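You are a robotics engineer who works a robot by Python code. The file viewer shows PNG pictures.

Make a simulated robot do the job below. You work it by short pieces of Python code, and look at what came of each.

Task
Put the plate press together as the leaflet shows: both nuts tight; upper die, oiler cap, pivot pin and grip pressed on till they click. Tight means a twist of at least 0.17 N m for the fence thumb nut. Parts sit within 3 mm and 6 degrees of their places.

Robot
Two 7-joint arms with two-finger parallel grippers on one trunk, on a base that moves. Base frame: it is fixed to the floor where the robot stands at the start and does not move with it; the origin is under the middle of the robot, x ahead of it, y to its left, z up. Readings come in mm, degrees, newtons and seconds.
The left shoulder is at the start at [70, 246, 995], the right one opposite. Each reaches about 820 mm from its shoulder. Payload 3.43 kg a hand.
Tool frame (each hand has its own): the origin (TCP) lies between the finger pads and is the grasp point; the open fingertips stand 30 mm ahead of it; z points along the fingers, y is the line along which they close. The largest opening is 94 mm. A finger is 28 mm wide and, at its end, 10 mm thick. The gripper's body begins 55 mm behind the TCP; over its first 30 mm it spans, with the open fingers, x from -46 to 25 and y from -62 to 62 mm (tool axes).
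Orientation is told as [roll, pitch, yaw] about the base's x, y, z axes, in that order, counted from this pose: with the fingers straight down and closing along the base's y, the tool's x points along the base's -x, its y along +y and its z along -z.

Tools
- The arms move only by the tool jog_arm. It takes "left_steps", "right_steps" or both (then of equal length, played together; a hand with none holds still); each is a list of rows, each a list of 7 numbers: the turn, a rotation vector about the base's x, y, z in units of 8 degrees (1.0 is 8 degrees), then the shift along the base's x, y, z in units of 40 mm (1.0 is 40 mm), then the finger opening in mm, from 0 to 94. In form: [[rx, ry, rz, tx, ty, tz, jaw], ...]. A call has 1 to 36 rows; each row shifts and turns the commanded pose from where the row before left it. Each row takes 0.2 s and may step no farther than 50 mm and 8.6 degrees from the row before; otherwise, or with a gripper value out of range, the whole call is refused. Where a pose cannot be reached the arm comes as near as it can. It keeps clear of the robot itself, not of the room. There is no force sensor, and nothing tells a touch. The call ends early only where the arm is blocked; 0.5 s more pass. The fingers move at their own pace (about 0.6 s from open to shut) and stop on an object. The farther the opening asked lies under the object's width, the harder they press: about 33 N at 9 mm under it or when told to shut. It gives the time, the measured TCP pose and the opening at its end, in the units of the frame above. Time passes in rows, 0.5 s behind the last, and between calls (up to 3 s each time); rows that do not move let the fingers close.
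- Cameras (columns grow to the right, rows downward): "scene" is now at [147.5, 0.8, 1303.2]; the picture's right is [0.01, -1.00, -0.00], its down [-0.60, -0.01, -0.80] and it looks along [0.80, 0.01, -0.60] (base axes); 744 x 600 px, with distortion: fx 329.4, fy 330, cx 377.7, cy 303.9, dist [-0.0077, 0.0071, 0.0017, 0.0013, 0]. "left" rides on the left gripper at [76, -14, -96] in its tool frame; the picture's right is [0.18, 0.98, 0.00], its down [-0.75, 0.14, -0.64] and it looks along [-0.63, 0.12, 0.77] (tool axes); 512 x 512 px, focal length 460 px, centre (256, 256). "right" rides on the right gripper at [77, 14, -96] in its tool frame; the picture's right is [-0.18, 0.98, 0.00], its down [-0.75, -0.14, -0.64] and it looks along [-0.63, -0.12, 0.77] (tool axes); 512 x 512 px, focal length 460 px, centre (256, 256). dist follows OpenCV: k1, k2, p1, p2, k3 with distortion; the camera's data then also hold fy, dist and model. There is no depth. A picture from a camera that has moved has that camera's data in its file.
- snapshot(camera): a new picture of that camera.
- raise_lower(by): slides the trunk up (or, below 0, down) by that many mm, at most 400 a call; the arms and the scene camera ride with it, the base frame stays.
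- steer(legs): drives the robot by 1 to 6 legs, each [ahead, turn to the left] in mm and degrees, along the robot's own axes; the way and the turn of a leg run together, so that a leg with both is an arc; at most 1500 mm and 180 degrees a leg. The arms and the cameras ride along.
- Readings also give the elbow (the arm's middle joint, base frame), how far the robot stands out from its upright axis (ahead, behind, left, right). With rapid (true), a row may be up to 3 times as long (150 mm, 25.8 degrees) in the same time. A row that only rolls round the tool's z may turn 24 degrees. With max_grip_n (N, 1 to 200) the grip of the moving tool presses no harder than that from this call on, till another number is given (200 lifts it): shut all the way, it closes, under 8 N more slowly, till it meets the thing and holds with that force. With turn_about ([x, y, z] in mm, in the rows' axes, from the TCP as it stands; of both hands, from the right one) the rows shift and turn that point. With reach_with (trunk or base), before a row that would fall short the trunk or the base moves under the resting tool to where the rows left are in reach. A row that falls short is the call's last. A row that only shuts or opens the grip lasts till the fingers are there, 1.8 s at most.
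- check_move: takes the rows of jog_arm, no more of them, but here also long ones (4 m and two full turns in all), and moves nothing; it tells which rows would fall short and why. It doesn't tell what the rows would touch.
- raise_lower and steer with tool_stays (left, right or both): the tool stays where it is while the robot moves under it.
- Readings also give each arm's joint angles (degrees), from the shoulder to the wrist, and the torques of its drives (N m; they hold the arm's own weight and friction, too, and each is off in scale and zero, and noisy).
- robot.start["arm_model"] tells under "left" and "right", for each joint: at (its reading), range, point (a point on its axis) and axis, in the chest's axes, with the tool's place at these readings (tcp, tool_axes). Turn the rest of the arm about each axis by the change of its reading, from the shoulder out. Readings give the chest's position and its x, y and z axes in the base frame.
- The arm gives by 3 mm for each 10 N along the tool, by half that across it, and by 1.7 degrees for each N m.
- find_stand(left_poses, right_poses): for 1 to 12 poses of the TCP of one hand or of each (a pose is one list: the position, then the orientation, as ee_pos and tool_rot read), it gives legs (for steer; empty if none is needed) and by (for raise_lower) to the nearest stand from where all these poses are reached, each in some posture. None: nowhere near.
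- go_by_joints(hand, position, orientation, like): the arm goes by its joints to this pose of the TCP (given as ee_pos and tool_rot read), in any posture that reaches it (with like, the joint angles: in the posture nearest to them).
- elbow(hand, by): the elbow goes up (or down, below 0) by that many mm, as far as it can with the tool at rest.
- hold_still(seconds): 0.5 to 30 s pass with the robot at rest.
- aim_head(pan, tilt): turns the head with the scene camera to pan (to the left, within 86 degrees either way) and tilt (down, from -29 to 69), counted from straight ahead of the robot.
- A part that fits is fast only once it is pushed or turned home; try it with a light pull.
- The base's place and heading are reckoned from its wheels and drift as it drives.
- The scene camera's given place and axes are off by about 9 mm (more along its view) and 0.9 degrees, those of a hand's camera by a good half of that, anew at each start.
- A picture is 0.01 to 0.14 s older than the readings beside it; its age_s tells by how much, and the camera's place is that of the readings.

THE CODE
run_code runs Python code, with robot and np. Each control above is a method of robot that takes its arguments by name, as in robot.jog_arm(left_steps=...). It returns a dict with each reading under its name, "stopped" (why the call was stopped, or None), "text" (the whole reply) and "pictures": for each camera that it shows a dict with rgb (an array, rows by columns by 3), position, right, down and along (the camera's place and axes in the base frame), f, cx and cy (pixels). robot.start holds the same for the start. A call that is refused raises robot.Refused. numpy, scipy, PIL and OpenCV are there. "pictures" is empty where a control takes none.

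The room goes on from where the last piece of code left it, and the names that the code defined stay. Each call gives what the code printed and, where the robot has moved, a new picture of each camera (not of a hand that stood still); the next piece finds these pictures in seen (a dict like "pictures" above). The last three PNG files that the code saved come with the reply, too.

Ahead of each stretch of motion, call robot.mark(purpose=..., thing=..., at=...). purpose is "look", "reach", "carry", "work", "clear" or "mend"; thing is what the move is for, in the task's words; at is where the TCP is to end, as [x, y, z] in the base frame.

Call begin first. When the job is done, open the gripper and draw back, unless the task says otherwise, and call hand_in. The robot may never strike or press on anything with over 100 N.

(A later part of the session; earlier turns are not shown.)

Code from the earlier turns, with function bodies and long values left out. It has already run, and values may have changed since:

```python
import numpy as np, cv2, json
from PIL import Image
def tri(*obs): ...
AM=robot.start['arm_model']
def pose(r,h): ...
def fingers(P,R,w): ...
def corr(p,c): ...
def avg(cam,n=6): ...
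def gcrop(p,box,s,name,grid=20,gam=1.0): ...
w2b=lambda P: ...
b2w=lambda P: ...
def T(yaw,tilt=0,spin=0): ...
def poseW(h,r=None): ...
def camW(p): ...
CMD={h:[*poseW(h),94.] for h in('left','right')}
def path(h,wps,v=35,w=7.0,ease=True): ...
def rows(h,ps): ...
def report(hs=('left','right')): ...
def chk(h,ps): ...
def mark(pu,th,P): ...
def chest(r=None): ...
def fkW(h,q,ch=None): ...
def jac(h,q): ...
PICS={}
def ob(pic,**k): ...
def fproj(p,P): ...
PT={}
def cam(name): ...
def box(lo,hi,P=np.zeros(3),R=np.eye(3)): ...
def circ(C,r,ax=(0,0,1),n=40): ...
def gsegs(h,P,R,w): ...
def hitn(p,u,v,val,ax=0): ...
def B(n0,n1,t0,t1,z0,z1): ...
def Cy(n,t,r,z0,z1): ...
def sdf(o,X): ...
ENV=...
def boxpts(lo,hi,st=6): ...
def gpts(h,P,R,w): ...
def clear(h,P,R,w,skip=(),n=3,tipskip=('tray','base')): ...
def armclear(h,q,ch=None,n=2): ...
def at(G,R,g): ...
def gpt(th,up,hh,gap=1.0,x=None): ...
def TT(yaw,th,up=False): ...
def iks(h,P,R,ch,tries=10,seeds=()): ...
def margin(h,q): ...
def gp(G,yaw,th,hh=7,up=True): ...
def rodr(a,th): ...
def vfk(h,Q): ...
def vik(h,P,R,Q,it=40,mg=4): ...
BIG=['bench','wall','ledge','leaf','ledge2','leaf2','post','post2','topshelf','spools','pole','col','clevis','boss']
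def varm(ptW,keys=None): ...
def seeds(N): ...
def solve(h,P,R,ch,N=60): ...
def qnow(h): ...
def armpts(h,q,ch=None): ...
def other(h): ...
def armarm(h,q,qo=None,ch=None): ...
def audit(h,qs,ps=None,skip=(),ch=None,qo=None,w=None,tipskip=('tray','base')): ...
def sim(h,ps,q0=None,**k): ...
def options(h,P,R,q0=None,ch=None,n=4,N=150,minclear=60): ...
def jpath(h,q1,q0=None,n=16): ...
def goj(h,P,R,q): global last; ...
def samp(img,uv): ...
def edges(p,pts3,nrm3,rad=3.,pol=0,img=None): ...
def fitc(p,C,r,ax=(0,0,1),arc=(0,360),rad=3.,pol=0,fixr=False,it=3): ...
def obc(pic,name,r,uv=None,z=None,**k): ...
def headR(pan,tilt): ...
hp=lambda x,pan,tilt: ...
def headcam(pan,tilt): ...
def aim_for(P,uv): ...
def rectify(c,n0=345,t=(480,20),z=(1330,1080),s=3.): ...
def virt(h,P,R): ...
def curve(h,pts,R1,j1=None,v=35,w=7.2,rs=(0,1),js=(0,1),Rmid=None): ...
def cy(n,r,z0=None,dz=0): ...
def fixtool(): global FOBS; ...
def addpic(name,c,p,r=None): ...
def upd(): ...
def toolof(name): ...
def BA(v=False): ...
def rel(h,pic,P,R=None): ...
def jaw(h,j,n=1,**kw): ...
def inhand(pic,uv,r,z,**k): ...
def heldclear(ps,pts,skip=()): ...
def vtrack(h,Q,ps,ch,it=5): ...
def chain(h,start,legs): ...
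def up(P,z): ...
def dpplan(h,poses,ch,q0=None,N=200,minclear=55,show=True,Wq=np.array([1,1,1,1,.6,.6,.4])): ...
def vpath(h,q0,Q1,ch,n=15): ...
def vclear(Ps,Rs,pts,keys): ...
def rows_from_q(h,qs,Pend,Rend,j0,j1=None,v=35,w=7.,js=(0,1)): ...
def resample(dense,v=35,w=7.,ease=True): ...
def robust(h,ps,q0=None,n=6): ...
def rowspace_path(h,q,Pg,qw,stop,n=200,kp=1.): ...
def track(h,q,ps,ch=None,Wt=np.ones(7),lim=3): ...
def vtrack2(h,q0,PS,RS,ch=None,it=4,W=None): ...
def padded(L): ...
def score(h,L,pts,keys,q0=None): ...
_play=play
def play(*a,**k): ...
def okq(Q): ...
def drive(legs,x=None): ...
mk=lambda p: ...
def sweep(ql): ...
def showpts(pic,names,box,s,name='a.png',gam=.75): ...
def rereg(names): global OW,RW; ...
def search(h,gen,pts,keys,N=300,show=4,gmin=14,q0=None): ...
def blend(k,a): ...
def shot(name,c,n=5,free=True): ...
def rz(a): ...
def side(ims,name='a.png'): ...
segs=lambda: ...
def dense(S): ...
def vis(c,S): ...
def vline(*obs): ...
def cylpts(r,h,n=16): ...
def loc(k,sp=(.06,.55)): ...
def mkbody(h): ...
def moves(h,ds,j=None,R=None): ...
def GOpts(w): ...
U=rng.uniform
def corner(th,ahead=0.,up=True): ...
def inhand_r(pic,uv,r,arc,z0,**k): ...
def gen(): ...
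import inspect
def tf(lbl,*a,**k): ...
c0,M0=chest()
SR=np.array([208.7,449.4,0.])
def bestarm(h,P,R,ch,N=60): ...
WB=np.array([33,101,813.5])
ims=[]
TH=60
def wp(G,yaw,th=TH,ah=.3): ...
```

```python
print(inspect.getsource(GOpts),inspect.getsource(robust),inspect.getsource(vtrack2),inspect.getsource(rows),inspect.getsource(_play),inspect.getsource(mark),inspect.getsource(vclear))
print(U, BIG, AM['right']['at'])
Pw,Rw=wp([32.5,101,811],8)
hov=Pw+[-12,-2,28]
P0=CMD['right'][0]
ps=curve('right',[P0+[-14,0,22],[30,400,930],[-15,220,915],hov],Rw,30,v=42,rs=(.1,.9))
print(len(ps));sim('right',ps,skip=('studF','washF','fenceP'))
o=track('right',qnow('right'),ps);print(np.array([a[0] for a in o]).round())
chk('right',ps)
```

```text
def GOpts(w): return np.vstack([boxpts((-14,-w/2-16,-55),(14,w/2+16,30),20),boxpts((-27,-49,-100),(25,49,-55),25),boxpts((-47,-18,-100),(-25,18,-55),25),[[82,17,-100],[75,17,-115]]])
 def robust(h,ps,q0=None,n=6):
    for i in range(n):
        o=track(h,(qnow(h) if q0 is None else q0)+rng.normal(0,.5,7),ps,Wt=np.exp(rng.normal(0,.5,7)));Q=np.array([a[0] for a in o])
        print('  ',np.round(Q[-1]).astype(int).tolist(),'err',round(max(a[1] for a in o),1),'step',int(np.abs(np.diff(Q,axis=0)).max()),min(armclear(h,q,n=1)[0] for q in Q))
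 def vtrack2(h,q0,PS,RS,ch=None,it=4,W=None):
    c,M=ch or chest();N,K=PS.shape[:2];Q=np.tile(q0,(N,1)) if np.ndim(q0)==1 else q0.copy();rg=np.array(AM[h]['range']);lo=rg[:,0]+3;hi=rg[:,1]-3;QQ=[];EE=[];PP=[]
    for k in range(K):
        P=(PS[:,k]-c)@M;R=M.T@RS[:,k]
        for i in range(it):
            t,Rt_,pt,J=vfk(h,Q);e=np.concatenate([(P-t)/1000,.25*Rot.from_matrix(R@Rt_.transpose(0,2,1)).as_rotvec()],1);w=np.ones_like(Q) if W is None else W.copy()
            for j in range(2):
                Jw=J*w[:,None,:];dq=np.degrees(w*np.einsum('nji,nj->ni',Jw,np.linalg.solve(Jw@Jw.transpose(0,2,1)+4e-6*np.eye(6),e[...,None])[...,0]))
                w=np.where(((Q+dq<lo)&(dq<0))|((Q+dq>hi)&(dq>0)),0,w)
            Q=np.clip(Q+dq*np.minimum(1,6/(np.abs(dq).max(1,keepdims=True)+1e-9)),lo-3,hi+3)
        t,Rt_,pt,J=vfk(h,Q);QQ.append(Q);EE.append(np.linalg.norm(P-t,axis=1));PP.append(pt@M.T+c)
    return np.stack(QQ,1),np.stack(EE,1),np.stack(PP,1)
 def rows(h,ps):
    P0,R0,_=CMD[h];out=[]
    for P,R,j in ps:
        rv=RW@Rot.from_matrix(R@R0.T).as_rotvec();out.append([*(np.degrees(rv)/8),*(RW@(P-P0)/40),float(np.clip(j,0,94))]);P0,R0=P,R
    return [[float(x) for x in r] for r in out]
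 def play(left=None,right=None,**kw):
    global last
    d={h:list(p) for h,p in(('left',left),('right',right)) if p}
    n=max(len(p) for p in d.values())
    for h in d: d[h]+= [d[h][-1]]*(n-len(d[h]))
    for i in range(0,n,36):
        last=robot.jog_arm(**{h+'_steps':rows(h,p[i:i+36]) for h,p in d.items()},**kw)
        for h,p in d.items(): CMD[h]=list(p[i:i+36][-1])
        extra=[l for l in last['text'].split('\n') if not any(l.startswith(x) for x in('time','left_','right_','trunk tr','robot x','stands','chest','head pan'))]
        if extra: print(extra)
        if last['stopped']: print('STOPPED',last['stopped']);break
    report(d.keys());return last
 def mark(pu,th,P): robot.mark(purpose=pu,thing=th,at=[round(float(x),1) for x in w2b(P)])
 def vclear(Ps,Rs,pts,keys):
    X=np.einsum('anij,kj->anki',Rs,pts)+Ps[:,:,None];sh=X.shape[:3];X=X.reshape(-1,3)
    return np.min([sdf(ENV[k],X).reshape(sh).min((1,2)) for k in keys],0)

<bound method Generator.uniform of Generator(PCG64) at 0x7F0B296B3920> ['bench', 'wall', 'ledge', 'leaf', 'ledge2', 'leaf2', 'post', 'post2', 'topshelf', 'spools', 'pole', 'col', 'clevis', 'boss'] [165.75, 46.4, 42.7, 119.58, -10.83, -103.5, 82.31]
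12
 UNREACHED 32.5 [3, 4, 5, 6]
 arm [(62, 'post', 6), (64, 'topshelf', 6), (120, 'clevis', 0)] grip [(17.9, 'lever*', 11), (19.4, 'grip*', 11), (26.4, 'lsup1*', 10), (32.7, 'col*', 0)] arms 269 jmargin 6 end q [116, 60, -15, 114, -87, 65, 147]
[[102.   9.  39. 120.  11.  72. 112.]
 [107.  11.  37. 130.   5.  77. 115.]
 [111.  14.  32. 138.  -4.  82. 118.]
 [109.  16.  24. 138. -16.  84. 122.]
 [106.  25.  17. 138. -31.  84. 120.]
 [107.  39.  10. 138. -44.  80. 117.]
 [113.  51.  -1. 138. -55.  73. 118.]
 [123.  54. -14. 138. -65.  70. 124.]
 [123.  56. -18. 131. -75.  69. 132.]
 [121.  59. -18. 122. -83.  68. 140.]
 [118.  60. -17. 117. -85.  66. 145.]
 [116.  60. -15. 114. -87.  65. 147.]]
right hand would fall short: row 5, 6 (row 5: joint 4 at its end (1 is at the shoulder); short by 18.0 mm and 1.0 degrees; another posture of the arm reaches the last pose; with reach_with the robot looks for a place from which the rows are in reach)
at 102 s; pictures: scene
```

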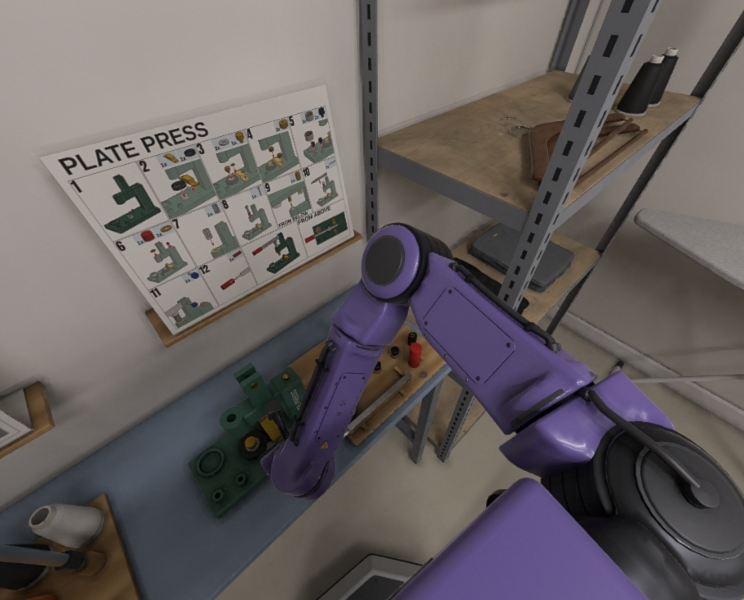

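```python
for dz in(0,-80,-160):
    print(dz);ch=(c0+[0,0,dz],M0)
    Q,pt,cl=solve('right',Pw,Rw,ch,300);I=np.argsort(np.arctan2(pt[:,3,2]-1000,-(pt[:,3,0]+220)));o=[]
    for i in I:
        if all(np.abs(Q[i]-x).max()>18 for x in o):
            o.append(Q[i]);print('  ',Q[i].round().astype(int).tolist(),'cl',int(cl[i]),'mg',int(margin('right',Q[i])),pt[i,3].round())
```

```text
0
   [136, 143, 14, 108, -81, -20, 123] cl 102 mg 4 [-448.  140. 1072.]
   [136, 141, 13, 108, 92, 18, -67] cl 103 mg 6 [-446.  131. 1079.]
   [133, 131, 9, 108, -62, -8, 108] cl 102 mg 15 [-435.   96. 1107.]
   [132, 127, 8, 108, -42, -5, 88] cl 102 mg 19 [-429.   84. 1118.]
   [132, 125, 7, 108, 160, 4, -117] cl 103 mg 4 [-424.   78. 1125.]
   [132, 125, 7, 108, -14, -4, 62] cl 102 mg 21 [-424.   77. 1125.]
   [131, 124, 6, 108, 4, -4, 45] cl 102 mg 23 [-421.   73. 1129.]
   [131, 123, 6, 108, -160, 4, -155] cl 102 mg 4 [-418.   69. 1133.]
   [131, 122, 6, 108, 25, -4, 24] cl 102 mg 24 [-418.   69. 1134.]
   [131, 120, 5, 108, 47, -6, 5] cl 102 mg 26 [-413.   63. 1139.]
   [130, 117, 3, 108, -120, 8, 167] cl 102 mg 4 [-406.   55. 1148.]
   [130, 116, 3, 108, 68, -9, -12] cl 102 mg 30 [-403.   53. 1151.]
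   [130, 108, -2, 108, 87, -17, -20] cl 102 mg 35 [-378.   34. 1174.]
   [131, 106, -4, 108, -100, 19, 150] cl 102 mg 21 [-370.   29. 1181.]
   [143, 96, -22, 108, -94, 30, 147] cl 102 mg 24 [-332.   15. 1207.]
   [152, 94, -32, 108, 102, -32, -17] cl 102 mg 18 [-325.   13. 1211.]
   [-24, 86, 143, 108, 103, -32, -17] cl 102 mg 4 [-323.   12. 1213.]
   [-21, 86, 140, 108, -93, 32, 147] cl 102 mg 6 [-322.   12. 1213.]
   [164, 93, -45, 108, -93, 33, 147] cl 102 mg 5 [-320.   12. 1214.]
   [0, 87, 118, 108, -93, 34, 147] cl 102 mg 25 [-316.   11. 1217.]
   [19, 88, 99, 108, -93, 35, 146] cl 102 mg 25 [-312.   10. 1219.]
   [22, 88, 96, 108, 105, -35, -16] cl 102 mg 35 [-312.   10. 1219.]
   [37, 88, 81, 108, -92, 36, 146] cl 102 mg 25 [-309.   10. 1220.]
   [41, 88, 76, 108, 106, -36, -15] cl 102 mg 35 [-308.   10. 1221.]
   [59, 87, 58, 108, -92, 37, 146] cl 102 mg 25 [-305.    9. 1223.]
   [62, 87, 55, 108, 107, -37, -15] cl 102 mg 35 [-304.    9. 1223.]
   [77, 86, 39, 108, -92, 38, 146] cl 102 mg 25 [-299.    9. 1225.]
   [80, 86, 36, 108, 108, -38, -14] cl 102 mg 35 [-298.    8. 1226.]
   [94, 84, 20, 108, -91, 41, 146] cl 102 mg 25 [-286.    8. 1232.]
   [101, 80, 11, 108, 113, -45, -11] cl 102 mg 35 [-271.    8. 1238.]
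   [105, 68, 0, 108, -87, 57, 147] cl 91 mg 25 [-216.   16. 1256.]
   [105, 61, -4, 108, 130, -64, 2] cl 74 mg 34 [-184.   26. 1263.]
   [102, 48, -10, 108, -83, 77, 149] cl 57 mg 23 [-130.   53. 1267.]
   [100, 42, -12, 108, 147, -83, 17] cl 61 mg 17 [-106.   70. 1266.]
   [96, 28, -18, 108, -77, 95, 152] cl 85 mg 19 [ -60.  116. 1254.]
   [84, 4, -31, 108, -67, 116, 161] cl 102 mg 11 [ -11.  222. 1202.]
   [80, -3, -36, 108, -160, -121, 68] cl 102 mg 4 [  -9.  254. 1180.]
-80
   [129, 142, 26, 122, 71, 27, -46] cl 103 mg 4 [-468.  136. 1016.]
   [127, 139, 26, 122, -95, -24, 148] cl 102 mg 7 [-467.  125. 1027.]
   [114, 123, 28, 122, 71, 5, -21] cl 102 mg 22 [-444.   67. 1093.]
   [113, 121, 28, 122, -112, -4, 168] cl 102 mg 4 [-441.   63. 1098.]
   [112, 120, 29, 122, 57, 3, -3] cl 102 mg 22 [-438.   60. 1103.]
   [111, 119, 29, 122, -135, -2, -168] cl 102 mg 4 [-436.   58. 1106.]
   [111, 119, 29, 122, 37, 2, 18] cl 102 mg 22 [-435.   57. 1107.]
   [110, 119, 29, 122, -155, -2, -148] cl 103 mg 8 [-434.   56. 1109.]
   [110, 118, 30, 122, 17, 1, 38] cl 102 mg 22 [-434.   56. 1109.]
   [109, 118, 30, 122, -3, 1, 59] cl 102 mg 22 [-433.   54. 1111.]
   [109, 118, 30, 122, 160, -2, -102] cl 103 mg 4 [-431.   53. 1113.]
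   [109, 117, 30, 122, -28, 2, 84] cl 102 mg 22 [-431.   53. 1114.]
   [108, 117, 31, 122, -47, 2, 104] cl 102 mg 22 [-429.   51. 1116.]
   [106, 115, 32, 122, -65, 3, 122] cl 102 mg 22 [-425.   48. 1122.]
   [102, 113, 34, 122, 107, -6, -44] cl 103 mg 22 [-418.   42. 1131.]
   [87, 107, 44, 122, -83, 14, 142] cl 102 mg 22 [-393.   27. 1158.]
   [80, 105, 50, 122, 104, -17, -29] cl 102 mg 22 [-384.   24. 1167.]
   [69, 103, 60, 122, -85, 20, 144] cl 102 mg 22 [-372.   20. 1177.]
   [60, 102, 68, 122, 106, -23, -24] cl 102 mg 22 [-364.   17. 1184.]
   [50, 101, 77, 122, -85, 25, 145] cl 102 mg 22 [-356.   16. 1190.]
   [24, 101, 100, 122, -85, 30, 146] cl 102 mg 22 [-337.   12. 1204.]
   [21, 101, 102, 122, 110, -30, -19] cl 102 mg 22 [-335.   12. 1205.]
   [166, 74, -47, 122, 115, -39, -12] cl 102 mg 4 [-296.   11. 1227.]
   [166, 74, -47, 122, -85, 39, 147] cl 102 mg 4 [-296.   11. 1228.]
   [-20, 108, 138, 122, -85, 42, 148] cl 102 mg 9 [-285.   12. 1233.]
   [147, 66, -33, 122, -85, 50, 148] cl 102 mg 22 [-252.   18. 1247.]
   [146, 66, -33, 122, 121, -50, -5] cl 102 mg 22 [-251.   18. 1247.]
   [129, 49, -26, 122, -84, 69, 151] cl 74 mg 21 [-166.   49. 1267.]
   [127, 48, -26, 122, 135, -71, 10] cl 72 mg 22 [-158.   53. 1268.]
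   [117, 32, -27, 122, -82, 87, 153] cl 78 mg 18 [ -90.  101. 1262.]
   [113, 25, -28, 122, 156, -95, 32] cl 94 mg 7 [ -62.  129. 1253.]
   [105, 11, -32, 122, -78, 109, 157] cl 102 mg 14 [ -21.  188. 1223.]
   [90, -9, -43, 122, -160, -128, 76] cl 102 mg 4 [   3.  278. 1153.]
   [86, -13, -45, 122, -69, 131, 167] cl 102 mg 4 [   1.  297. 1136.]
-160
   [125, 143, 39, 132, -96, -39, 163] cl 102 mg 4 [-479.  135.  950.]
   [125, 143, 39, 132, 65, 39, -37] cl 103 mg 4 [-479.  135.  950.]
   [109, 129, 45, 132, -99, -20, 168] cl 102 mg 4 [-472.   86. 1023.]
   [108, 129, 45, 132, 70, 20, -22] cl 102 mg 11 [-472.   85. 1025.]
   [91, 121, 56, 132, 62, 8, 0] cl 102 mg 11 [-452.   59. 1077.]
   [88, 120, 58, 132, -122, -6, -168] cl 102 mg 4 [-448.   56. 1085.]
   [86, 119, 59, 132, 47, 5, 18] cl 102 mg 11 [-445.   53. 1090.]
   [83, 118, 61, 132, -144, -4, -145] cl 103 mg 11 [-441.   51. 1096.]
   [83, 118, 62, 132, 29, 4, 38] cl 102 mg 11 [-441.   51. 1097.]
   [80, 118, 63, 132, 12, 3, 56] cl 102 mg 11 [-438.   49. 1102.]
   [78, 117, 65, 132, -6, 3, 74] cl 102 mg 11 [-435.   48. 1106.]
   [77, 117, 66, 132, 160, -3, -88] cl 103 mg 4 [-433.   46. 1109.]
   [75, 117, 67, 132, -30, 4, 99] cl 102 mg 11 [-431.   46. 1112.]
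   [71, 116, 70, 132, -51, 5, 120] cl 102 mg 11 [-426.   43. 1120.]
   [71, 116, 71, 132, 130, -5, -56] cl 103 mg 11 [-425.   43. 1121.]
   [62, 115, 78, 132, -69, 9, 139] cl 102 mg 11 [-414.   39. 1136.]
   [59, 115, 80, 132, 114, -10, -34] cl 103 mg 11 [-411.   38. 1140.]
   [39, 114, 96, 132, 110, -18, -21] cl 102 mg 11 [-383.   33. 1170.]
   [37, 114, 97, 132, -80, 19, 150] cl 102 mg 11 [-380.   33. 1172.]
   [13, 118, 116, 132, 112, -30, -10] cl 102 mg 11 [-339.   33. 1206.]
   [166, 52, -46, 132, 120, -47, 2] cl 102 mg 4 [-265.   50. 1247.]
   [166, 52, -46, 132, -85, 47, 157] cl 102 mg 4 [-265.   50. 1247.]
   [148, 39, -39, 132, 130, -65, 15] cl 100 mg 11 [-186.   84. 1266.]
   [146, 37, -39, 132, -85, 68, 160] cl 98 mg 11 [-175.   90. 1267.]
   [135, 24, -37, 132, 143, -83, 29] cl 102 mg 11 [-112.  134. 1261.]
   [131, 19, -38, 132, -85, 90, 161] cl 102 mg 10 [ -88.  154. 1254.]
   [97, -16, -52, 132, -160, -135, 89] cl 102 mg 4 [   3.  314. 1113.]
   [97, -17, -52, 132, -81, 135, 168] cl 102 mg 4 [   3.  315. 1113.]
at 102 s; pictures: none, as the robot has not moved
```

```python
def withcmd(h,start,fn):
    old=CMD[h];CMD[h]=list(start)
    try: return fn()
    finally: CMD[h]=old
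def ev(h,L,q0,ch,pts,keys,akeys=('post','topshelf','pole','ledge','ledge2','clevis','wall','col','boss')):
    PS,RS=padded(L);QQ,EE,PP=vtrack2(h,q0,PS,RS,ch);rg=np.array(AM[h]['range']);Q0=np.tile(q0,(len(L),1)) if np.ndim(q0)==1 else q0
    mg=np.minimum(QQ-rg[:,0],rg[:,1]-QQ).min((1,2));st=np.abs(np.diff(np.concatenate([Q0[:,None],QQ],1),axis=1)).max((1,2))
    ca=varm(PP.reshape(-1,7,3),list(akeys)).reshape(len(L),-1).min(1);cg=vclear(PS,RS,pts,keys);body=np.maximum(0,(-8-QQ[:,:,1])*(QQ[:,:,0]<125)).max(1)
    return dict(err=EE.max(1),mg=mg,step=st,arm=ca,grip=cg,n=np.array([len(p) for p in L]),body=body,q=QQ[:,-1],QQ=QQ)
def cost(sc,gmin=12,amin=30): return sc['n']+50*(sc['err']>1.5)+np.minimum(sc['err'],30)+np.maximum(0,sc['step']-13)+np.maximum(0,12-sc['mg'])+np.maximum(0,amin-sc['arm'])*.7+2*np.maximum(0,gmin-sc['grip'])+sc['body']
def shw(sc,i): return {k:np.round(v[i]).astype(int).tolist() for k,v in sc.items() if k!='QQ'}
def trunk_sim(h,Q,P,R,ch,dz,n=10):
    c,M=ch;PS=np.stack([P-np.array([0,0,dz*(i+1)/n]) for i in range(n)],1);RS=np.stack([R]*n,1);QQ,EE,PP=vtrack2(h,Q,PS,RS,ch);return QQ[:,-1],np.abs(np.diff(QQ,axis=1)).max((1,2)),EE.max(1)
TRAYK=['peg1','peg2','nutA','nutB','cup','cap','seat','spring','ram','udie','pin','grip','lever','tang']
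def g1():
    y=U(0,20);Pw,Rw=wp([32.5,101,811],y);hv=Pw+Rw@[0,0,-12]+[0,0,24]
    return curve('right',[P0+[-14,0,20],[U(10,80),U(360,430),U(890,940)],[U(-10,70),U(180,280),U(885,930)],hv],Rw,30,v=42,rs=(.08,U(.8,1)),Rmid=[TT(U(-10,50),U(35,70),True)])
L1=[g1() for i in range(400)]
s1=ev('right',L1,qnow('right'),(c0,M0),GOpts(30),TRAYK+['col','arm','boss']);J1=cost(s1)
I=np.argsort(J1)[:12]
for i in I:
    q,st,e=trunk_sim('right',s1['q'][[i]],L1[i][-1][0][None],L1[i][-1][1][None],(c0,M0),-160)
    print(i,round(J1[i]),shw(s1,i),'->',q.round().astype(int).tolist(),st.round(),e.round())
```

```text
166 12 {'err': 0, 'mg': 11, 'step': 13, 'arm': 92, 'grip': 16, 'n': 11, 'body': 0, 'q': [101, 26, -22, 115, -77, 99, 151]} -> [[132, 10, -42, 138, -86, 97, 165]] [3.] [0.]
342 13 {'err': 0, 'mg': 11, 'step': 14, 'arm': 66, 'grip': 15, 'n': 11, 'body': 0, 'q': [125, 71, -17, 114, -90, 53, 148]} -> [[157, 35, -45, 136, -91, 63, 165]] [4.] [0.]
179 16 {'err': 0, 'mg': 7, 'step': 12, 'arm': 77, 'grip': 14, 'n': 11, 'body': 0, 'q': [105, 35, -18, 118, -74, 92, 148]} -> [[139, 16, -40, 140, -79, 87, 163]] [4.] [0.]
27 16 {'err': 0, 'mg': 9, 'step': 14, 'arm': 69, 'grip': 11, 'n': 11, 'body': 0, 'q': [125, 70, -17, 113, -93, 53, 150]} -> [[156, 35, -45, 135, -94, 64, 166]] [4.] [0.]
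363 16 {'err': 0, 'mg': 8, 'step': 12, 'arm': 86, 'grip': 14, 'n': 12, 'body': 0, 'q': [88, 6, -35, 110, -82, 121, 155]} -> [[113, -4, -51, 132, -99, 127, 160]] [3.] [0.]
80 16 {'err': 0, 'mg': 12, 'step': 18, 'arm': 63, 'grip': 14, 'n': 11, 'body': 0, 'q': [117, 64, -13, 118, -77, 65, 140]} -> [[155, 33, -42, 140, -77, 67, 159]] [5.] [0.]
113 16 {'err': 0, 'mg': 7, 'step': 13, 'arm': 85, 'grip': 15, 'n': 11, 'body': 0, 'q': [103, 30, -21, 116, -76, 96, 150]} -> [[135, 13, -41, 139, -84, 93, 164]] [3.] [0.]
325 16 {'err': 0, 'mg': 8, 'step': 14, 'arm': 82, 'grip': 15, 'n': 11, 'body': 0, 'q': [100, 25, -26, 111, -87, 101, 153]} -> [[128, 10, -46, 132, -98, 103, 163]] [3.] [0.]
19 16 {'err': 0, 'mg': 8, 'step': 15, 'arm': 118, 'grip': 15, 'n': 11, 'body': 0, 'q': [96, 15, -26, 116, -71, 109, 155]} -> [[124, 1, -43, 139, -82, 107, 167]] [3.] [0.]
343 16 {'err': 0, 'mg': 9, 'step': 13, 'arm': 68, 'grip': 14, 'n': 13, 'body': 0, 'q': [145, 82, -31, 113, -95, 40, 151]} -> [[164, 41, -48, 135, -93, 55, 166]] [5.] [0.]
98 16 {'err': 0, 'mg': 7, 'step': 11, 'arm': 102, 'grip': 15, 'n': 11, 'body': 0, 'q': [98, 19, -26, 114, -78, 106, 153]} -> [[126, 5, -44, 136, -89, 106, 165]] [3.] [0.]
119 17 {'err': 0, 'mg': 7, 'step': 12, 'arm': 89, 'grip': 13, 'n': 12, 'body': 0, 'q': [101, 26, -24, 113, -82, 100, 152]} -> [[130, 10, -44, 135, -91, 100, 164]] [3.] [0.]
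at 102 s; pictures: none, as the robot has not moved
```

```python
PRESSK=['col','arm','boss','clevis','oiler']
def g2(st):
    Ph,Rh=wp([208.7,449.4,844],U(122,128))
    def f(): return curve('right',[st[0]+[-8,0,35],[U(20,110),U(170,260),U(915,990)],[U(150,250),U(280,350),U(915,990)],Ph+[U(10,25),U(-40,-20),U(15,40)],Ph],Rh,0,v=42,rs=(U(.05,.25),U(.7,.95)))
    return withcmd('right',st,f)
def g1():
    y=U(0,20);Pw,Rw=wp([32.5,101,811],y);hv=Pw+Rw@[0,0,-12]+[0,0,24]
    return curve('right',[P0+[-14,0,20],[U(10,80),U(360,430),U(890,980)],[U(-30,90),U(150,280),U(885,980)],hv],Rw,30,v=42,rs=(.08,U(.8,1)),Rmid=[TT(U(20,70),U(35,85),True)])
L1=[g1() for i in range(600)]
DZ=-160;chL=(c0+[0,0,DZ],M0)
s1=ev('right',L1,qnow('right'),(c0,M0),GOpts(30),TRAYK+PRESSK+['post']);J1=cost(s1)
I=np.argsort(J1)[:40];res=[]
for i in I:
    q,st,e=trunk_sim('right',s1['q'][[i]],L1[i][-1][0][None],L1[i][-1][1][None],(c0,M0),DZ)
    L2=[g2(L1[i][-1]) for k in range(25)];s2=ev('right',L2,q[0],chL,GOpts(22),TRAYK+PRESSK);J2=cost(s2,8,20);k=J2.argmin()
    res.append((J1[i]+J2[k],i,q[0],shw(s2,k),L2[k]))
res.sort(key=lambda x:x[0])
for r_ in res[:6]: print(round(r_[0]),r_[1],shw(s1,r_[1]),r_[2].round().tolist(),r_[3])
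```

```text
88 323 {'err': 0, 'mg': 11, 'step': 18, 'arm': 67, 'grip': 17, 'n': 17, 'body': 0, 'q': [125, 130, 17, 114, -73, -8, 121]} [65.0, 121.0, 79.0, 137.0, -55.0, 2.0, 129.0] {'err': 0, 'mg': 5, 'step': 14, 'arm': -28, 'grip': 7, 'n': 21, 'body': 0, 'q': [80, 11, 84, 36, 8, -120, 111]}
93 246 {'err': 0, 'mg': 11, 'step': 15, 'arm': 95, 'grip': 15, 'n': 17, 'body': 0, 'q': [92, 11, -31, 112, -80, 115, 155]} [118.0, -1.0, -48.0, 134.0, -95.0, 118.0, 162.0] {'err': 0, 'mg': 1, 'step': 12, 'arm': -25, 'grip': 11, 'n': 19, 'body': 11, 'q': [96, -19, -29, 39, -155, 137, 171]}
97 285 {'err': 0, 'mg': 8, 'step': 17, 'arm': 56, 'grip': 13, 'n': 16, 'body': 0, 'q': [106, 37, -22, 108, -94, 88, 154]} [136.0, 19.0, -45.0, 130.0, -103.0, 91.0, 165.0] {'err': 0, 'mg': 3, 'step': 14, 'arm': -27, 'grip': 13, 'n': 19, 'body': 11, 'q': [92, -19, -35, 33, -156, 143, 167]}
110 482 {'err': 0, 'mg': 9, 'step': 17, 'arm': 90, 'grip': 15, 'n': 13, 'body': 0, 'q': [96, 17, -29, 112, -83, 109, 153]} [122.0, 4.0, -47.0, 133.0, -96.0, 111.0, 163.0] {'err': 0, 'mg': 2, 'step': 14, 'arm': -23, 'grip': -1, 'n': 19, 'body': 12, 'q': [95, -20, -32, 38, -154, 139, 169]}
125 83 {'err': 0, 'mg': 4, 'step': 16, 'arm': 60, 'grip': 17, 'n': 12, 'body': 0, 'q': [111, 47, -18, 112, -88, 78, 151]} [144.0, 24.0, -43.0, 134.0, -94.0, 80.0, 165.0] {'err': 0, 'mg': 2, 'step': 20, 'arm': -37, 'grip': 0, 'n': 19, 'body': 11, 'q': [95, -19, -30, 37, -156, 139, 170]}
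136 543 {'err': 0, 'mg': 9, 'step': 11, 'arm': 68, 'grip': 16, 'n': 14, 'body': 0, 'q': [134, 79, -22, 115, -88, 46, 145]} [160.0, 38.0, -46.0, 137.0, -87.0, 60.0, 163.0] {'err': 194, 'mg': 0, 'step': 16, 'arm': 96, 'grip': 7, 'n': 21, 'body': 0, 'q': [157, 63, 9, 144, -86, 6, 169]}
at 102 s; pictures: none, as the robot has not moved
```

```python
def edgesbox(o):
    a,b=o[1],o[2];V=np.array([[x,y,z] for x in(a[0],b[0]) for y in(a[1],b[1]) for z in(a[2],b[2])])
    return [(V[i],V[j]) for i in range(8) for j in range(i) if (V[i]!=V[j]).sum()==1]
def overlay(pic,keys,box,s,name=None,gam=.8,extra=()):
    c=cam(pic);im=gcrop(c,box,s,None,20,gam);segs=list(extra)
    for k in keys:
        o=ENV[k]
        if o[0]=='b':segs+=edgesbox(o)
        else:
            n,t,r,z0,z1=o[1];a=np.linspace(0,2*np.pi,25)
            for z in(z0,z1):
                X=np.c_[n+r*np.cos(a),t+r*np.sin(a),np.full(25,z)];segs+=list(zip(X,X[1:]))
    for a,b in segs:
        X=np.linspace(a,b,8);ok=(X-c['position'])@c['along']>20
        if ok.sum()<2:continue
        u=(fproj(c,X[ok])-box[:2]+.5)*s-.5
        if np.abs(u).max()<8000:cv2.polylines(im,[u.round().astype(np.int32)],False,(255,0,255),1)
    if name:Image.fromarray(im).save(name)
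    return im
for k in['S5','S8','S15']:print(k,cam(k)['position'])
a=overlay('S5',['ledge'],(0,0,744,600),1.5,'a.png');b=overlay('S8',['ledge'],(0,0,744,600),1.5,'b.png');c_=overlay('S15',['ledge'],(120,180,400,370),4,'c.png')
```

```text
S5 [-155.9  385.3 1412.9]
S8 [-183.9  328.  1396.6]
S15 [-198.8  473.2 1536.9]
at 102 s; pictures: a.png, b.png, c.png
```

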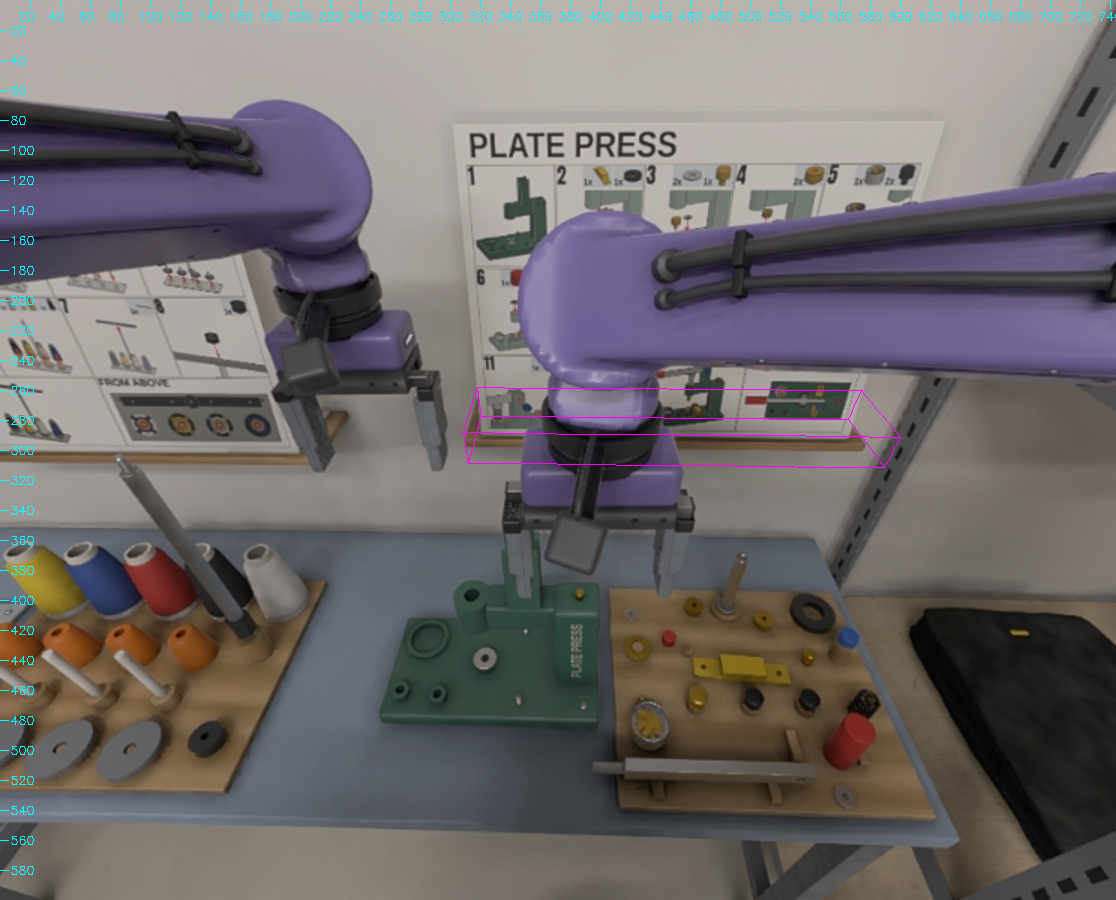

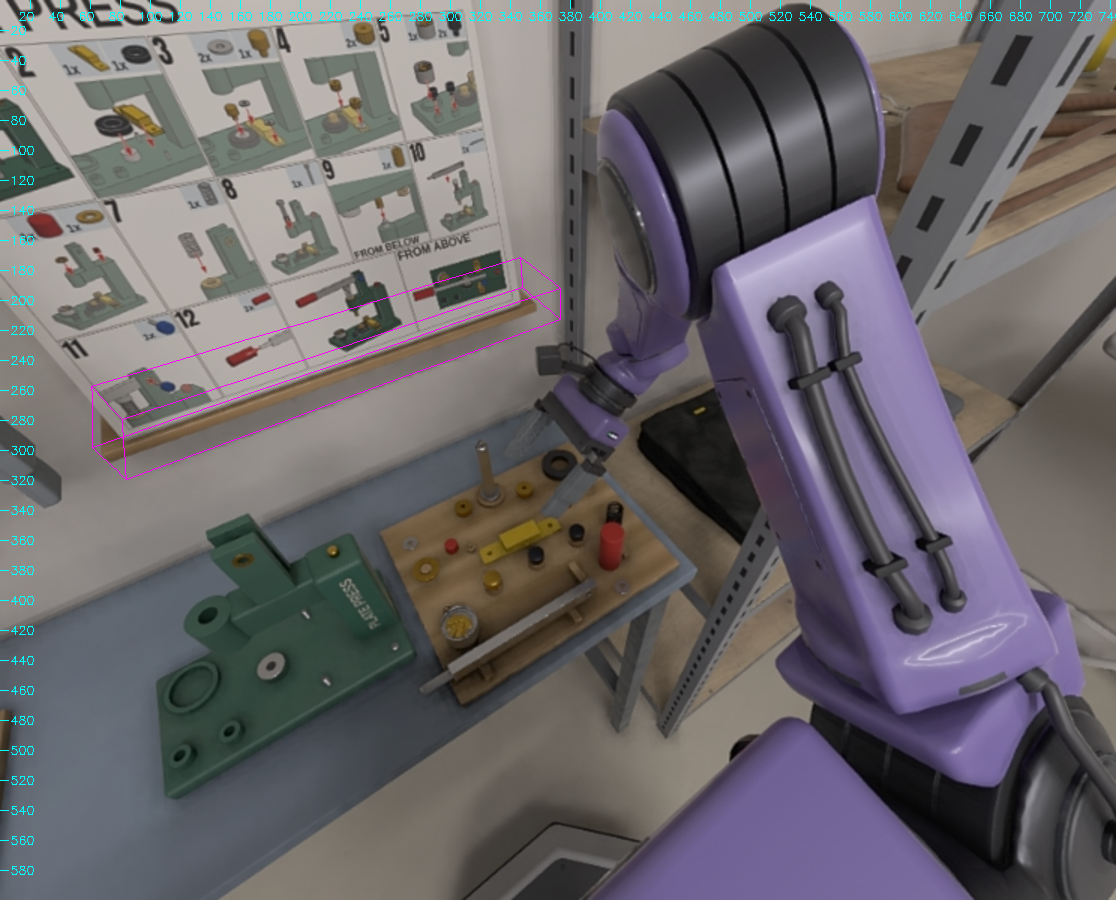

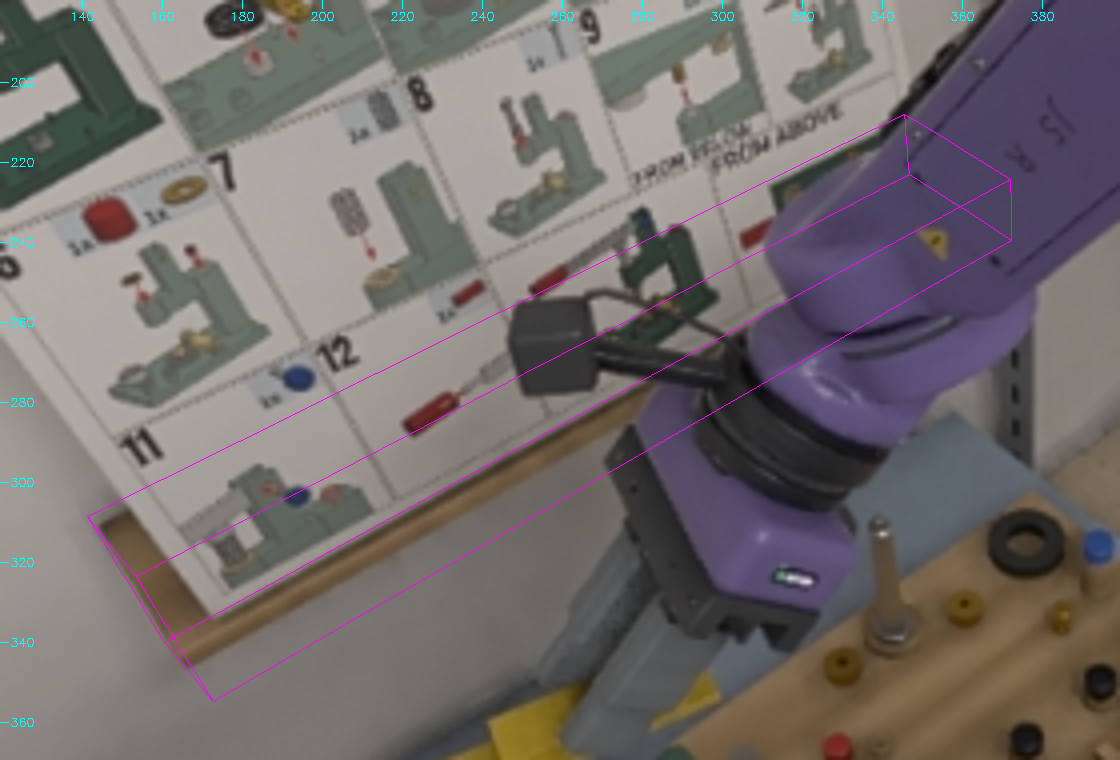

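```python
shot('S38','scene')
side([gcrop(cam('S8'),(55,270,105,320),7,None,10),gcrop(cam('S38'),(135,300,185,350),7,None,10),gcrop(cam('S5'),(300,275,350,325),7,None,10)],'a.png')
side([gcrop(cam('S8'),(325,175,375,225),7,None,10),gcrop(cam('S38'),(330,210,380,260),7,None,10),gcrop(cam('S5'),(545,275,595,325),7,None,10)],'b.png')
```

```text
at 102 s; pictures: a.png, b.png
```

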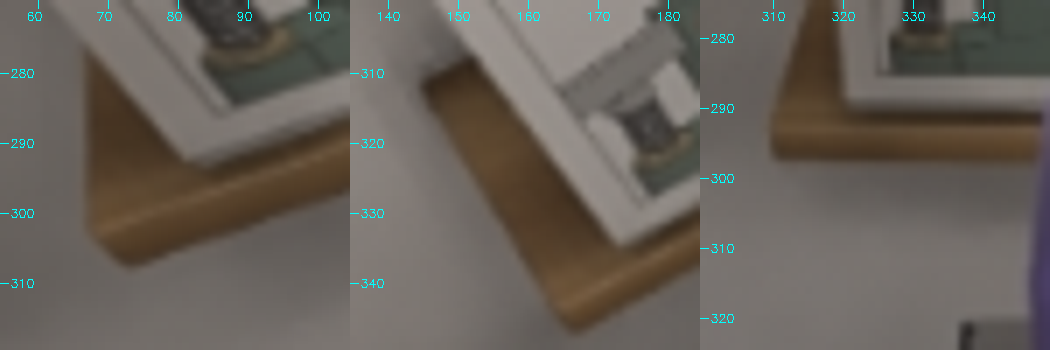

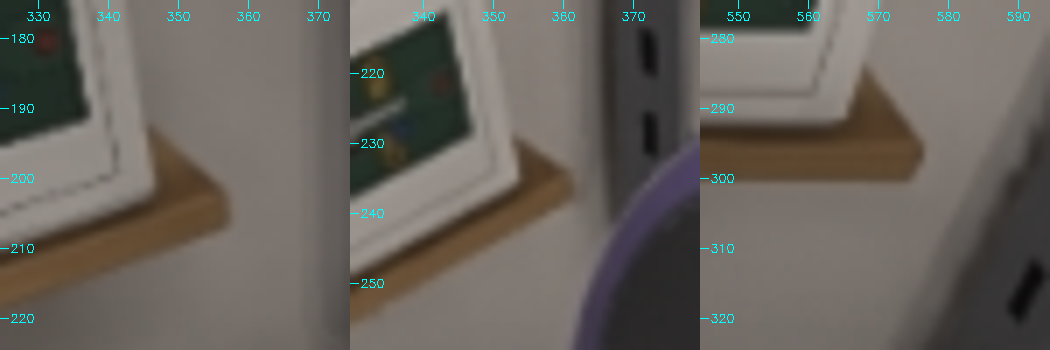

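```python
print(tri((cam('S8'),73,307.8),(cam('S38'),166.5,347.3),(cam('S5'),310,297.3)))
print(tri((cam('S8'),357.5,206.7),(cam('S38'),361.5,238),(cam('S5'),574.5,300.3)))
print(tri((cam('S8'),67,302.5),(cam('S38'),163,343.5),(cam('S5'),309.5,292.3)))
print(hitn(cam('S38'),144.3,311.5,400) if 'hitn' in globals() else '')
```

```text
(array([ 301.1,  514.6, 1059. ]), [0.6, 0.5, 0.7])
(array([ 298. ,   56.2, 1061. ]), [0.1, 0.1, 0.2])
(array([ 302.7,  515.1, 1069. ]), [0.6, 0.6, 0.1])
[ 400.   513.1 1072.3]
at 102 s; pictures: none, as the robot has not moved
```

```python
ENV['ledge']=B(298,400,52,517,1057,1074);ENV['leaf']=B(315,400,66,502,1074,1375)
AK=('post','topshelf','ledge','leaf','clevis','wall','col','ram','grip')
def g2(st,yf=None):
    Ph,Rh=wp([208.7,449.4,844],U(122,128) if yf is None else yf)
    def f(): return curve('right',[st[0]+[-8,0,35],[U(20,110),U(170,260),U(915,990)],[U(170,250),U(280,350),U(890,960)],Ph+[U(10,30),U(-50,-20),U(5,25)],Ph],Rh,0,v=42,rs=(U(.05,.25),U(.85,1)),Rmid=[TT(U(75,105),U(55,72),True)])
    return withcmd('right',st,f)
i=323
q,st,e=trunk_sim('right',s1['q'][[i]],L1[i][-1][0][None],L1[i][-1][1][None],(c0,M0),DZ)
L2=[g2(L1[i][-1]) for k in range(500)];s2=ev('right',L2,q[0],chL,GOpts(22),TRAYK+PRESSK,AK);J2=cost(s2,10,25)
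for k in np.argsort(J2)[:5]:print(k,round(J2[k]),shw(s2,k))
k=J2.argmin();print(s2['QQ'][k].round());print(s1['QQ'][i].round())
sim('right',L2[k],q0=q[0],ch=chL,w=20,skip=('studR','fenceP'))
```

```text
213 35 {'err': 0, 'mg': 3, 'step': 12, 'arm': 14, 'grip': 12, 'n': 19, 'body': 0, 'q': [74, 13, 100, 40, -5, -121, 117]}
409 39 {'err': 0, 'mg': 4, 'step': 18, 'arm': 15, 'grip': 18, 'n': 19, 'body': 0, 'q': [77, 6, 93, 29, 5, -131, 116]}
119 39 {'err': 0, 'mg': 5, 'step': 14, 'arm': 6, 'grip': 12, 'n': 18, 'body': 0, 'q': [77, 13, 90, 40, 2, -118, 113]}
385 39 {'err': 0, 'mg': 4, 'step': 13, 'arm': 8, 'grip': 12, 'n': 19, 'body': 0, 'q': [74, 13, 99, 40, -5, -121, 117]}
159 41 {'err': 0, 'mg': 4, 'step': 13, 'arm': 6, 'grip': 10, 'n': 19, 'body': 0, 'q': [81, 10, 81, 36, 11, -120, 110]}
[[  63.  128.   87.  141.  -52.   -3.  134.]
 [  66.  128.   90.  141.  -49.  -12.  136.]
 [  69.  126.   94.  140.  -45.  -20.  137.]
 [  70.  121.   98.  139.  -43.  -26.  140.]
 [  69.  114.  103.  137.  -42.  -31.  142.]
 [  70.  106.  105.  133.  -40.  -37.  143.]
 [  70.   99.  106.  128.  -37.  -43.  141.]
 [  71.   91.  106.  121.  -34.  -49.  138.]
 [  70.   82.  106.  113.  -30.  -55.  133.]
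 [  70.   73.  106.  103.  -26.  -63.  129.]
 [  70.   64.  105.   93.  -23.  -72.  125.]
 [  70.   55.  105.   82.  -20.  -81.  123.]
 [  71.   47.  104.   73.  -16.  -90.  121.]
 [  73.   38.  103.   63.  -13.  -98.  120.]
 [  74.   29.  102.   52.  -10. -107.  119.]
 [  75.   19.  101.   40.   -6. -117.  119.]
 [  76.   11.  101.   30.   -2. -127.  119.]
 [  75.   10.  100.   33.   -3. -127.  118.]
 [  74.   13.  100.   40.   -5. -121.  117.]
 [  74.   13.  100.   40.   -5. -121.  117.]
 [  74.   13.  100.   40.   -5. -121.  117.]
 [  74.   13.  100.   40.   -5. -121.  117.]
 [  74.   13.  100.   40.   -5. -121.  117.]]
[[102.   9.  38. 119.   9.  70. 112.]
 [104.  14.  34. 125.   1.  67. 113.]
 [107.  20.  29. 129.  -8.  61. 113.]
 [110.  27.  23. 132. -18.  54. 114.]
 [113.  35.  17. 133. -28.  46. 114.]
 [115.  43.  13. 132. -38.  36. 116.]
 [118.  53.   9. 130. -49.  23. 118.]
 [119.  69.  10. 128. -60.   5. 123.]
 [115.  85.  17. 125. -60. -11. 118.]
 [118.  98.  16. 126. -74. -15. 128.]
 [115. 107.  19. 126. -76. -15. 128.]
 [114. 113.  20. 125. -76. -14. 125.]
 [115. 118.  20. 123. -75. -11. 123.]
 [117. 122.  19. 121. -74.  -9. 122.]
 [120. 125.  18. 119. -74.  -5. 122.]
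 [121. 126.  16. 117. -74.  -2. 122.]
 [125. 130.  17. 114. -73.  -8. 121.]
 [125. 130.  17. 114. -73.  -8. 121.]
 [125. 130.  17. 114. -73.  -8. 121.]
 [125. 130.  17. 114. -73.  -8. 121.]
 [125. 130.  17. 114. -73.  -8. 121.]
 [125. 130.  17. 114. -73.  -8. 121.]
 [125. 130.  17. 114. -73.  -8. 121.]
 [125. 130.  17. 114. -73.  -8. 121.]
 [125. 130.  17. 114. -73.  -8. 121.]]
 arm [(14, 'ledge', 14), (14, 'ram', 14), (29, 'wall', 16)] grip [(5.4, 'fenceB*', 18), (11.8, 'col', 18), (12.3, 'ram', 13), (19.7, 'col*', 17)] arms 368 jmargin 3 end q [73, 13, 101, 40, -6, -122, 118]
at 102 s; pictures: none, as the robot has not moved
```

```python
def g2a(st):
    Pm,Rm=wp([U(90,170),U(230,310),U(885,930)],U(65,95))
    return withcmd('right',st,lambda:curve('right',[st[0]+[-8,0,35],[U(-10,70),U(150,220),U(905,960)],Pm],Rm,0,v=42,rs=(U(.05,.3),U(.7,1)),Rmid=[TT(U(30,50),U(45,75),True)]))
def g2b(st,yf=None):
    Ph,Rh=wp([208.7,449.4,844],U(122,128) if yf is None else yf)
    return withcmd('right',st,lambda:curve('right',[[U(190,250),U(310,360),U(885,940)],Ph+[U(10,30),U(-50,-20),U(5,25)],Ph],Rh,0,v=40,rs=(0,U(.85,1)),Rmid=[TT(U(95,115),U(55,70),True)]))
I=np.argsort(J1)[:30];res=[]
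for i in I:
    La=[g2a(L1[i][-1]) for k in range(30)];sa=ev('right',La,s1['q'][i],(c0,M0),GOpts(22),TRAYK+PRESSK+['post'],AK);Ja=cost(sa,12,45)+100*(sa['q'][:,5]>0);k=Ja.argmin()
    res.append((J1[i]+Ja[k],i,shw(sa,k),La[k],sa['q'][k]))
res.sort(key=lambda x:x[0])
for r_ in res[:8]: print(round(r_[0]),r_[1],shw(s1,r_[1]),r_[2])
```

```text
42 323 {'err': 0, 'mg': 11, 'step': 18, 'arm': 67, 'grip': 17, 'n': 17, 'body': 0, 'q': [125, 130, 17, 114, -73, -8, 121]} {'err': 0, 'mg': 19, 'step': 19, 'arm': 45, 'grip': 27, 'n': 13, 'body': 0, 'q': [84, 70, 58, 102, -3, -43, 79]}
128 406 {'err': 0, 'mg': 7, 'step': 11, 'arm': 72, 'grip': 15, 'n': 17, 'body': 0, 'q': [136, 81, -23, 116, -82, 47, 139]} {'err': 42, 'mg': 10, 'step': 24, 'arm': 47, 'grip': 29, 'n': 13, 'body': 0, 'q': [75, 63, 72, 95, -10, -39, 89]}
131 482 {'err': 0, 'mg': 9, 'step': 17, 'arm': 90, 'grip': 15, 'n': 13, 'body': 0, 'q': [96, 17, -29, 112, -83, 109, 153]} {'err': 0, 'mg': 15, 'step': 7, 'arm': 67, 'grip': 32, 'n': 11, 'body': 0, 'q': [107, -4, -29, 102, -118, 106, 157]}
134 246 {'err': 0, 'mg': 11, 'step': 15, 'arm': 95, 'grip': 15, 'n': 17, 'body': 0, 'q': [92, 11, -31, 112, -80, 115, 155]} {'err': 0, 'mg': 16, 'step': 7, 'arm': 47, 'grip': 32, 'n': 13, 'body': 0, 'q': [103, -6, -35, 96, -123, 115, 154]}
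135 34 {'err': 0, 'mg': 12, 'step': 18, 'arm': 64, 'grip': 16, 'n': 15, 'body': 0, 'q': [101, 27, -25, 110, -88, 99, 153]} {'err': 0, 'mg': 10, 'step': 8, 'arm': 59, 'grip': 32, 'n': 13, 'body': 0, 'q': [107, 7, -23, 89, -137, 101, 162]}
137 44 {'err': 0, 'mg': 7, 'step': 17, 'arm': 99, 'grip': 13, 'n': 13, 'body': 0, 'q': [101, 26, -21, 117, -72, 99, 151]} {'err': 0, 'mg': 11, 'step': 9, 'arm': 74, 'grip': 33, 'n': 14, 'body': 0, 'q': [104, 3, -24, 92, -127, 100, 161]}
137 543 {'err': 0, 'mg': 9, 'step': 11, 'arm': 68, 'grip': 16, 'n': 14, 'body': 0, 'q': [134, 79, -22, 115, -88, 46, 145]} {'err': 0, 'mg': 3, 'step': 13, 'arm': 75, 'grip': 31, 'n': 11, 'body': 0, 'q': [110, 12, -16, 98, -120, 85, 169]}
139 428 {'err': 0, 'mg': 9, 'step': 18, 'arm': 81, 'grip': 15, 'n': 13, 'body': 0, 'q': [104, 32, -20, 117, -76, 94, 149]} {'err': 0, 'mg': 6, 'step': 6, 'arm': 60, 'grip': 24, 'n': 12, 'body': 0, 'q': [111, 9, -20, 96, -130, 93, 166]}
at 102 s; pictures: none, as the robot has not moved
```

```python
TH=55
def wp(G,yaw,th=None,ah=.3):
    th=th or TH;R=TT(yaw,th,True);return at(G,R,corner(th,ah)),R
for yaw in(0,8):
  for dz in (0,-130):
    Pw,Rw=wp([32.5,101,811],yaw);hv=Pw+Rw@[0,0,-12]+[0,0,26];print(yaw,dz,clear('right',Pw,Rw,29,(),3,('tray','bench')))
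    Q,pt,cl=solve('right',hv,Rw,(c0+[0,0,dz],M0),300);o=[]
    for i in np.argsort(Q[:,4]):
        if -75<Q[i,4]<60 and pt[i,3,0]<-300 and all(np.abs(Q[i]-x).max()>18 for x in o):
            o.append(Q[i]);print('  ',Q[i].round().astype(int).tolist(),'cl',int(cl[i]),'mg',int(margin('right',Q[i])),pt[i,3].round())
for dz in(-100,-130,-160):
    for yaw in (122,128):
        P,R=wp([208.7,449.4,832],yaw);print(dz,yaw,bestarm('right',P,R,(c0+[0,0,dz],M0)),clear('right',P,R,23,('studR',),2))
```

```text
0 0 [(4.0, 'lever*'), (7.7, 'grip*'), (15.7, 'lsup1*')]
   [156, 82, -38, 120, -66, 39, 129] cl 123 mg 14 [-301.    7. 1266.]
   [-13, 96, 132, 120, -65, 37, 128] cl 124 mg 15 [-309.    8. 1261.]
   [11, 95, 109, 120, -64, 35, 126] cl 124 mg 23 [-320.    9. 1255.]
   [31, 95, 90, 120, -64, 34, 124] cl 124 mg 23 [-327.   10. 1251.]
   [50, 95, 72, 120, -63, 32, 123] cl 124 mg 23 [-334.   11. 1247.]
   [68, 96, 54, 120, -62, 31, 121] cl 124 mg 23 [-341.   12. 1242.]
   [86, 98, 38, 120, -60, 28, 118] cl 124 mg 23 [-352.   15. 1234.]
   [106, 104, 22, 120, -53, 23, 109] cl 124 mg 23 [-379.   25. 1214.]
   [117, 115, 16, 120, -30, 15, 81] cl 124 mg 23 [-416.   49. 1178.]
   [120, 120, 16, 120, -14, 14, 63] cl 124 mg 23 [-429.   62. 1163.]
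   [122, 124, 16, 120, 1, 14, 44] cl 124 mg 22 [-439.   74. 1149.]
   [124, 129, 16, 120, 17, 15, 24] cl 124 mg 18 [-448.   88. 1134.]
   [127, 135, 17, 120, 32, 18, 3] cl 124 mg 12 [-457.  110. 1114.]
   [130, 143, 18, 120, 42, 23, -16] cl 124 mg 4 [-465.  139. 1089.]
0 -130 [(4.0, 'lever*'), (7.7, 'grip*'), (15.7, 'lsup1*')]
   [2, 124, 126, 138, -60, 35, 141] cl 124 mg 5 [-312.   46. 1270.]
   [30, 117, 105, 138, -43, 23, 120] cl 124 mg 5 [-373.   37. 1223.]
   [47, 116, 91, 138, -28, 19, 102] cl 124 mg 5 [-400.   39. 1195.]
   [61, 117, 80, 138, -12, 17, 83] cl 124 mg 5 [-419.   43. 1172.]
   [73, 118, 71, 138, 4, 17, 64] cl 124 mg 5 [-435.   48. 1150.]
   [84, 120, 63, 138, 18, 19, 45] cl 124 mg 5 [-449.   56. 1126.]
   [95, 124, 55, 138, 30, 23, 27] cl 124 mg 5 [-462.   67. 1098.]
   [109, 131, 46, 138, 40, 30, 6] cl 124 mg 5 [-478.   92. 1050.]
   [124, 143, 39, 138, 43, 44, -15] cl 124 mg 4 [-483.  136.  985.]
8 0 [(3.5, 'lever*'), (5.2, 'grip*'), (18.2, 'lsup1*')]
   [103, 104, 26, 117, -74, 12, 132] cl 102 mg 27 [-381.   25. 1217.]
   [112, 111, 21, 117, -56, 6, 112] cl 102 mg 27 [-403.   38. 1195.]
   [115, 113, 20, 117, -34, 4, 89] cl 102 mg 27 [-411.   44. 1187.]
   [116, 115, 20, 117, -16, 3, 70] cl 102 mg 27 [-414.   47. 1183.]
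   [117, 116, 19, 117, 3, 3, 51] cl 102 mg 27 [-417.   49. 1179.]
   [-13, -16, -132, 117, 24, 89, -97] cl 102 mg 7 [-323.  362.  975.]
   [118, 117, 19, 117, 25, 4, 28] cl 102 mg 27 [-421.   53. 1174.]
   [119, 119, 19, 117, 45, 5, 6] cl 102 mg 27 [-426.   58. 1168.]
8 -130 [(3.5, 'lever*'), (5.2, 'grip*'), (18.2, 'lsup1*')]
   [37, 117, 100, 134, -66, 12, 143] cl 102 mg 9 [-386.   39. 1214.]
   [50, 117, 89, 134, -44, 6, 120] cl 102 mg 9 [-407.   41. 1192.]
   [56, 117, 85, 134, -24, 5, 99] cl 102 mg 9 [-414.   42. 1183.]
   [59, 117, 83, 134, -7, 5, 81] cl 102 mg 9 [-418.   43. 1177.]
   [62, 117, 80, 134, 11, 5, 63] cl 102 mg 9 [-423.   44. 1171.]
   [66, 117, 77, 134, 28, 5, 44] cl 102 mg 9 [-427.   46. 1164.]
   [72, 118, 73, 134, 46, 7, 24] cl 102 mg 9 [-434.   48. 1153.]
   [126, 143, 41, 134, 59, 47, -34] cl 102 mg 4 [-478.  135.  980.]
-100 122 (35, 21, array([  65.4,    7.5,  112.5,   32.8,   71.8,  120.9, -150.4])) [(-1.6, 'fenceB*'), (5.8, 'fenceP*')]
-100 128 None [(-0.2, 'fenceB*'), (5.8, 'fenceP*')]
-130 122 (35, 27, array([  71. ,   12.1,  100.4,   39.8,   87.6,  116.2, -144.7])) [(-1.6, 'fenceB*'), (5.8, 'fenceP*')]
-130 128 (32, 23, array([  72.3,    3.7,  102. ,   25.8,  -11.2, -129.1,  112.5])) [(-0.2, 'fenceB*'), (5.8, 'fenceP*')]
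-160 122 (35, 30, array([  73.6,   14.6,  100. ,   44.7,   89.7,  116.3, -141.2])) [(-1.6, 'fenceB*'), (5.8, 'fenceP*')]
-160 128 (33, 30, array([  73.2,    7.4,  105. ,   33.6,  -11.4, -129.6,  118.3])) [(-0.2, 'fenceB*'), (5.8, 'fenceP*')]
at 102 s; pictures: none, as the robot has not moved
```

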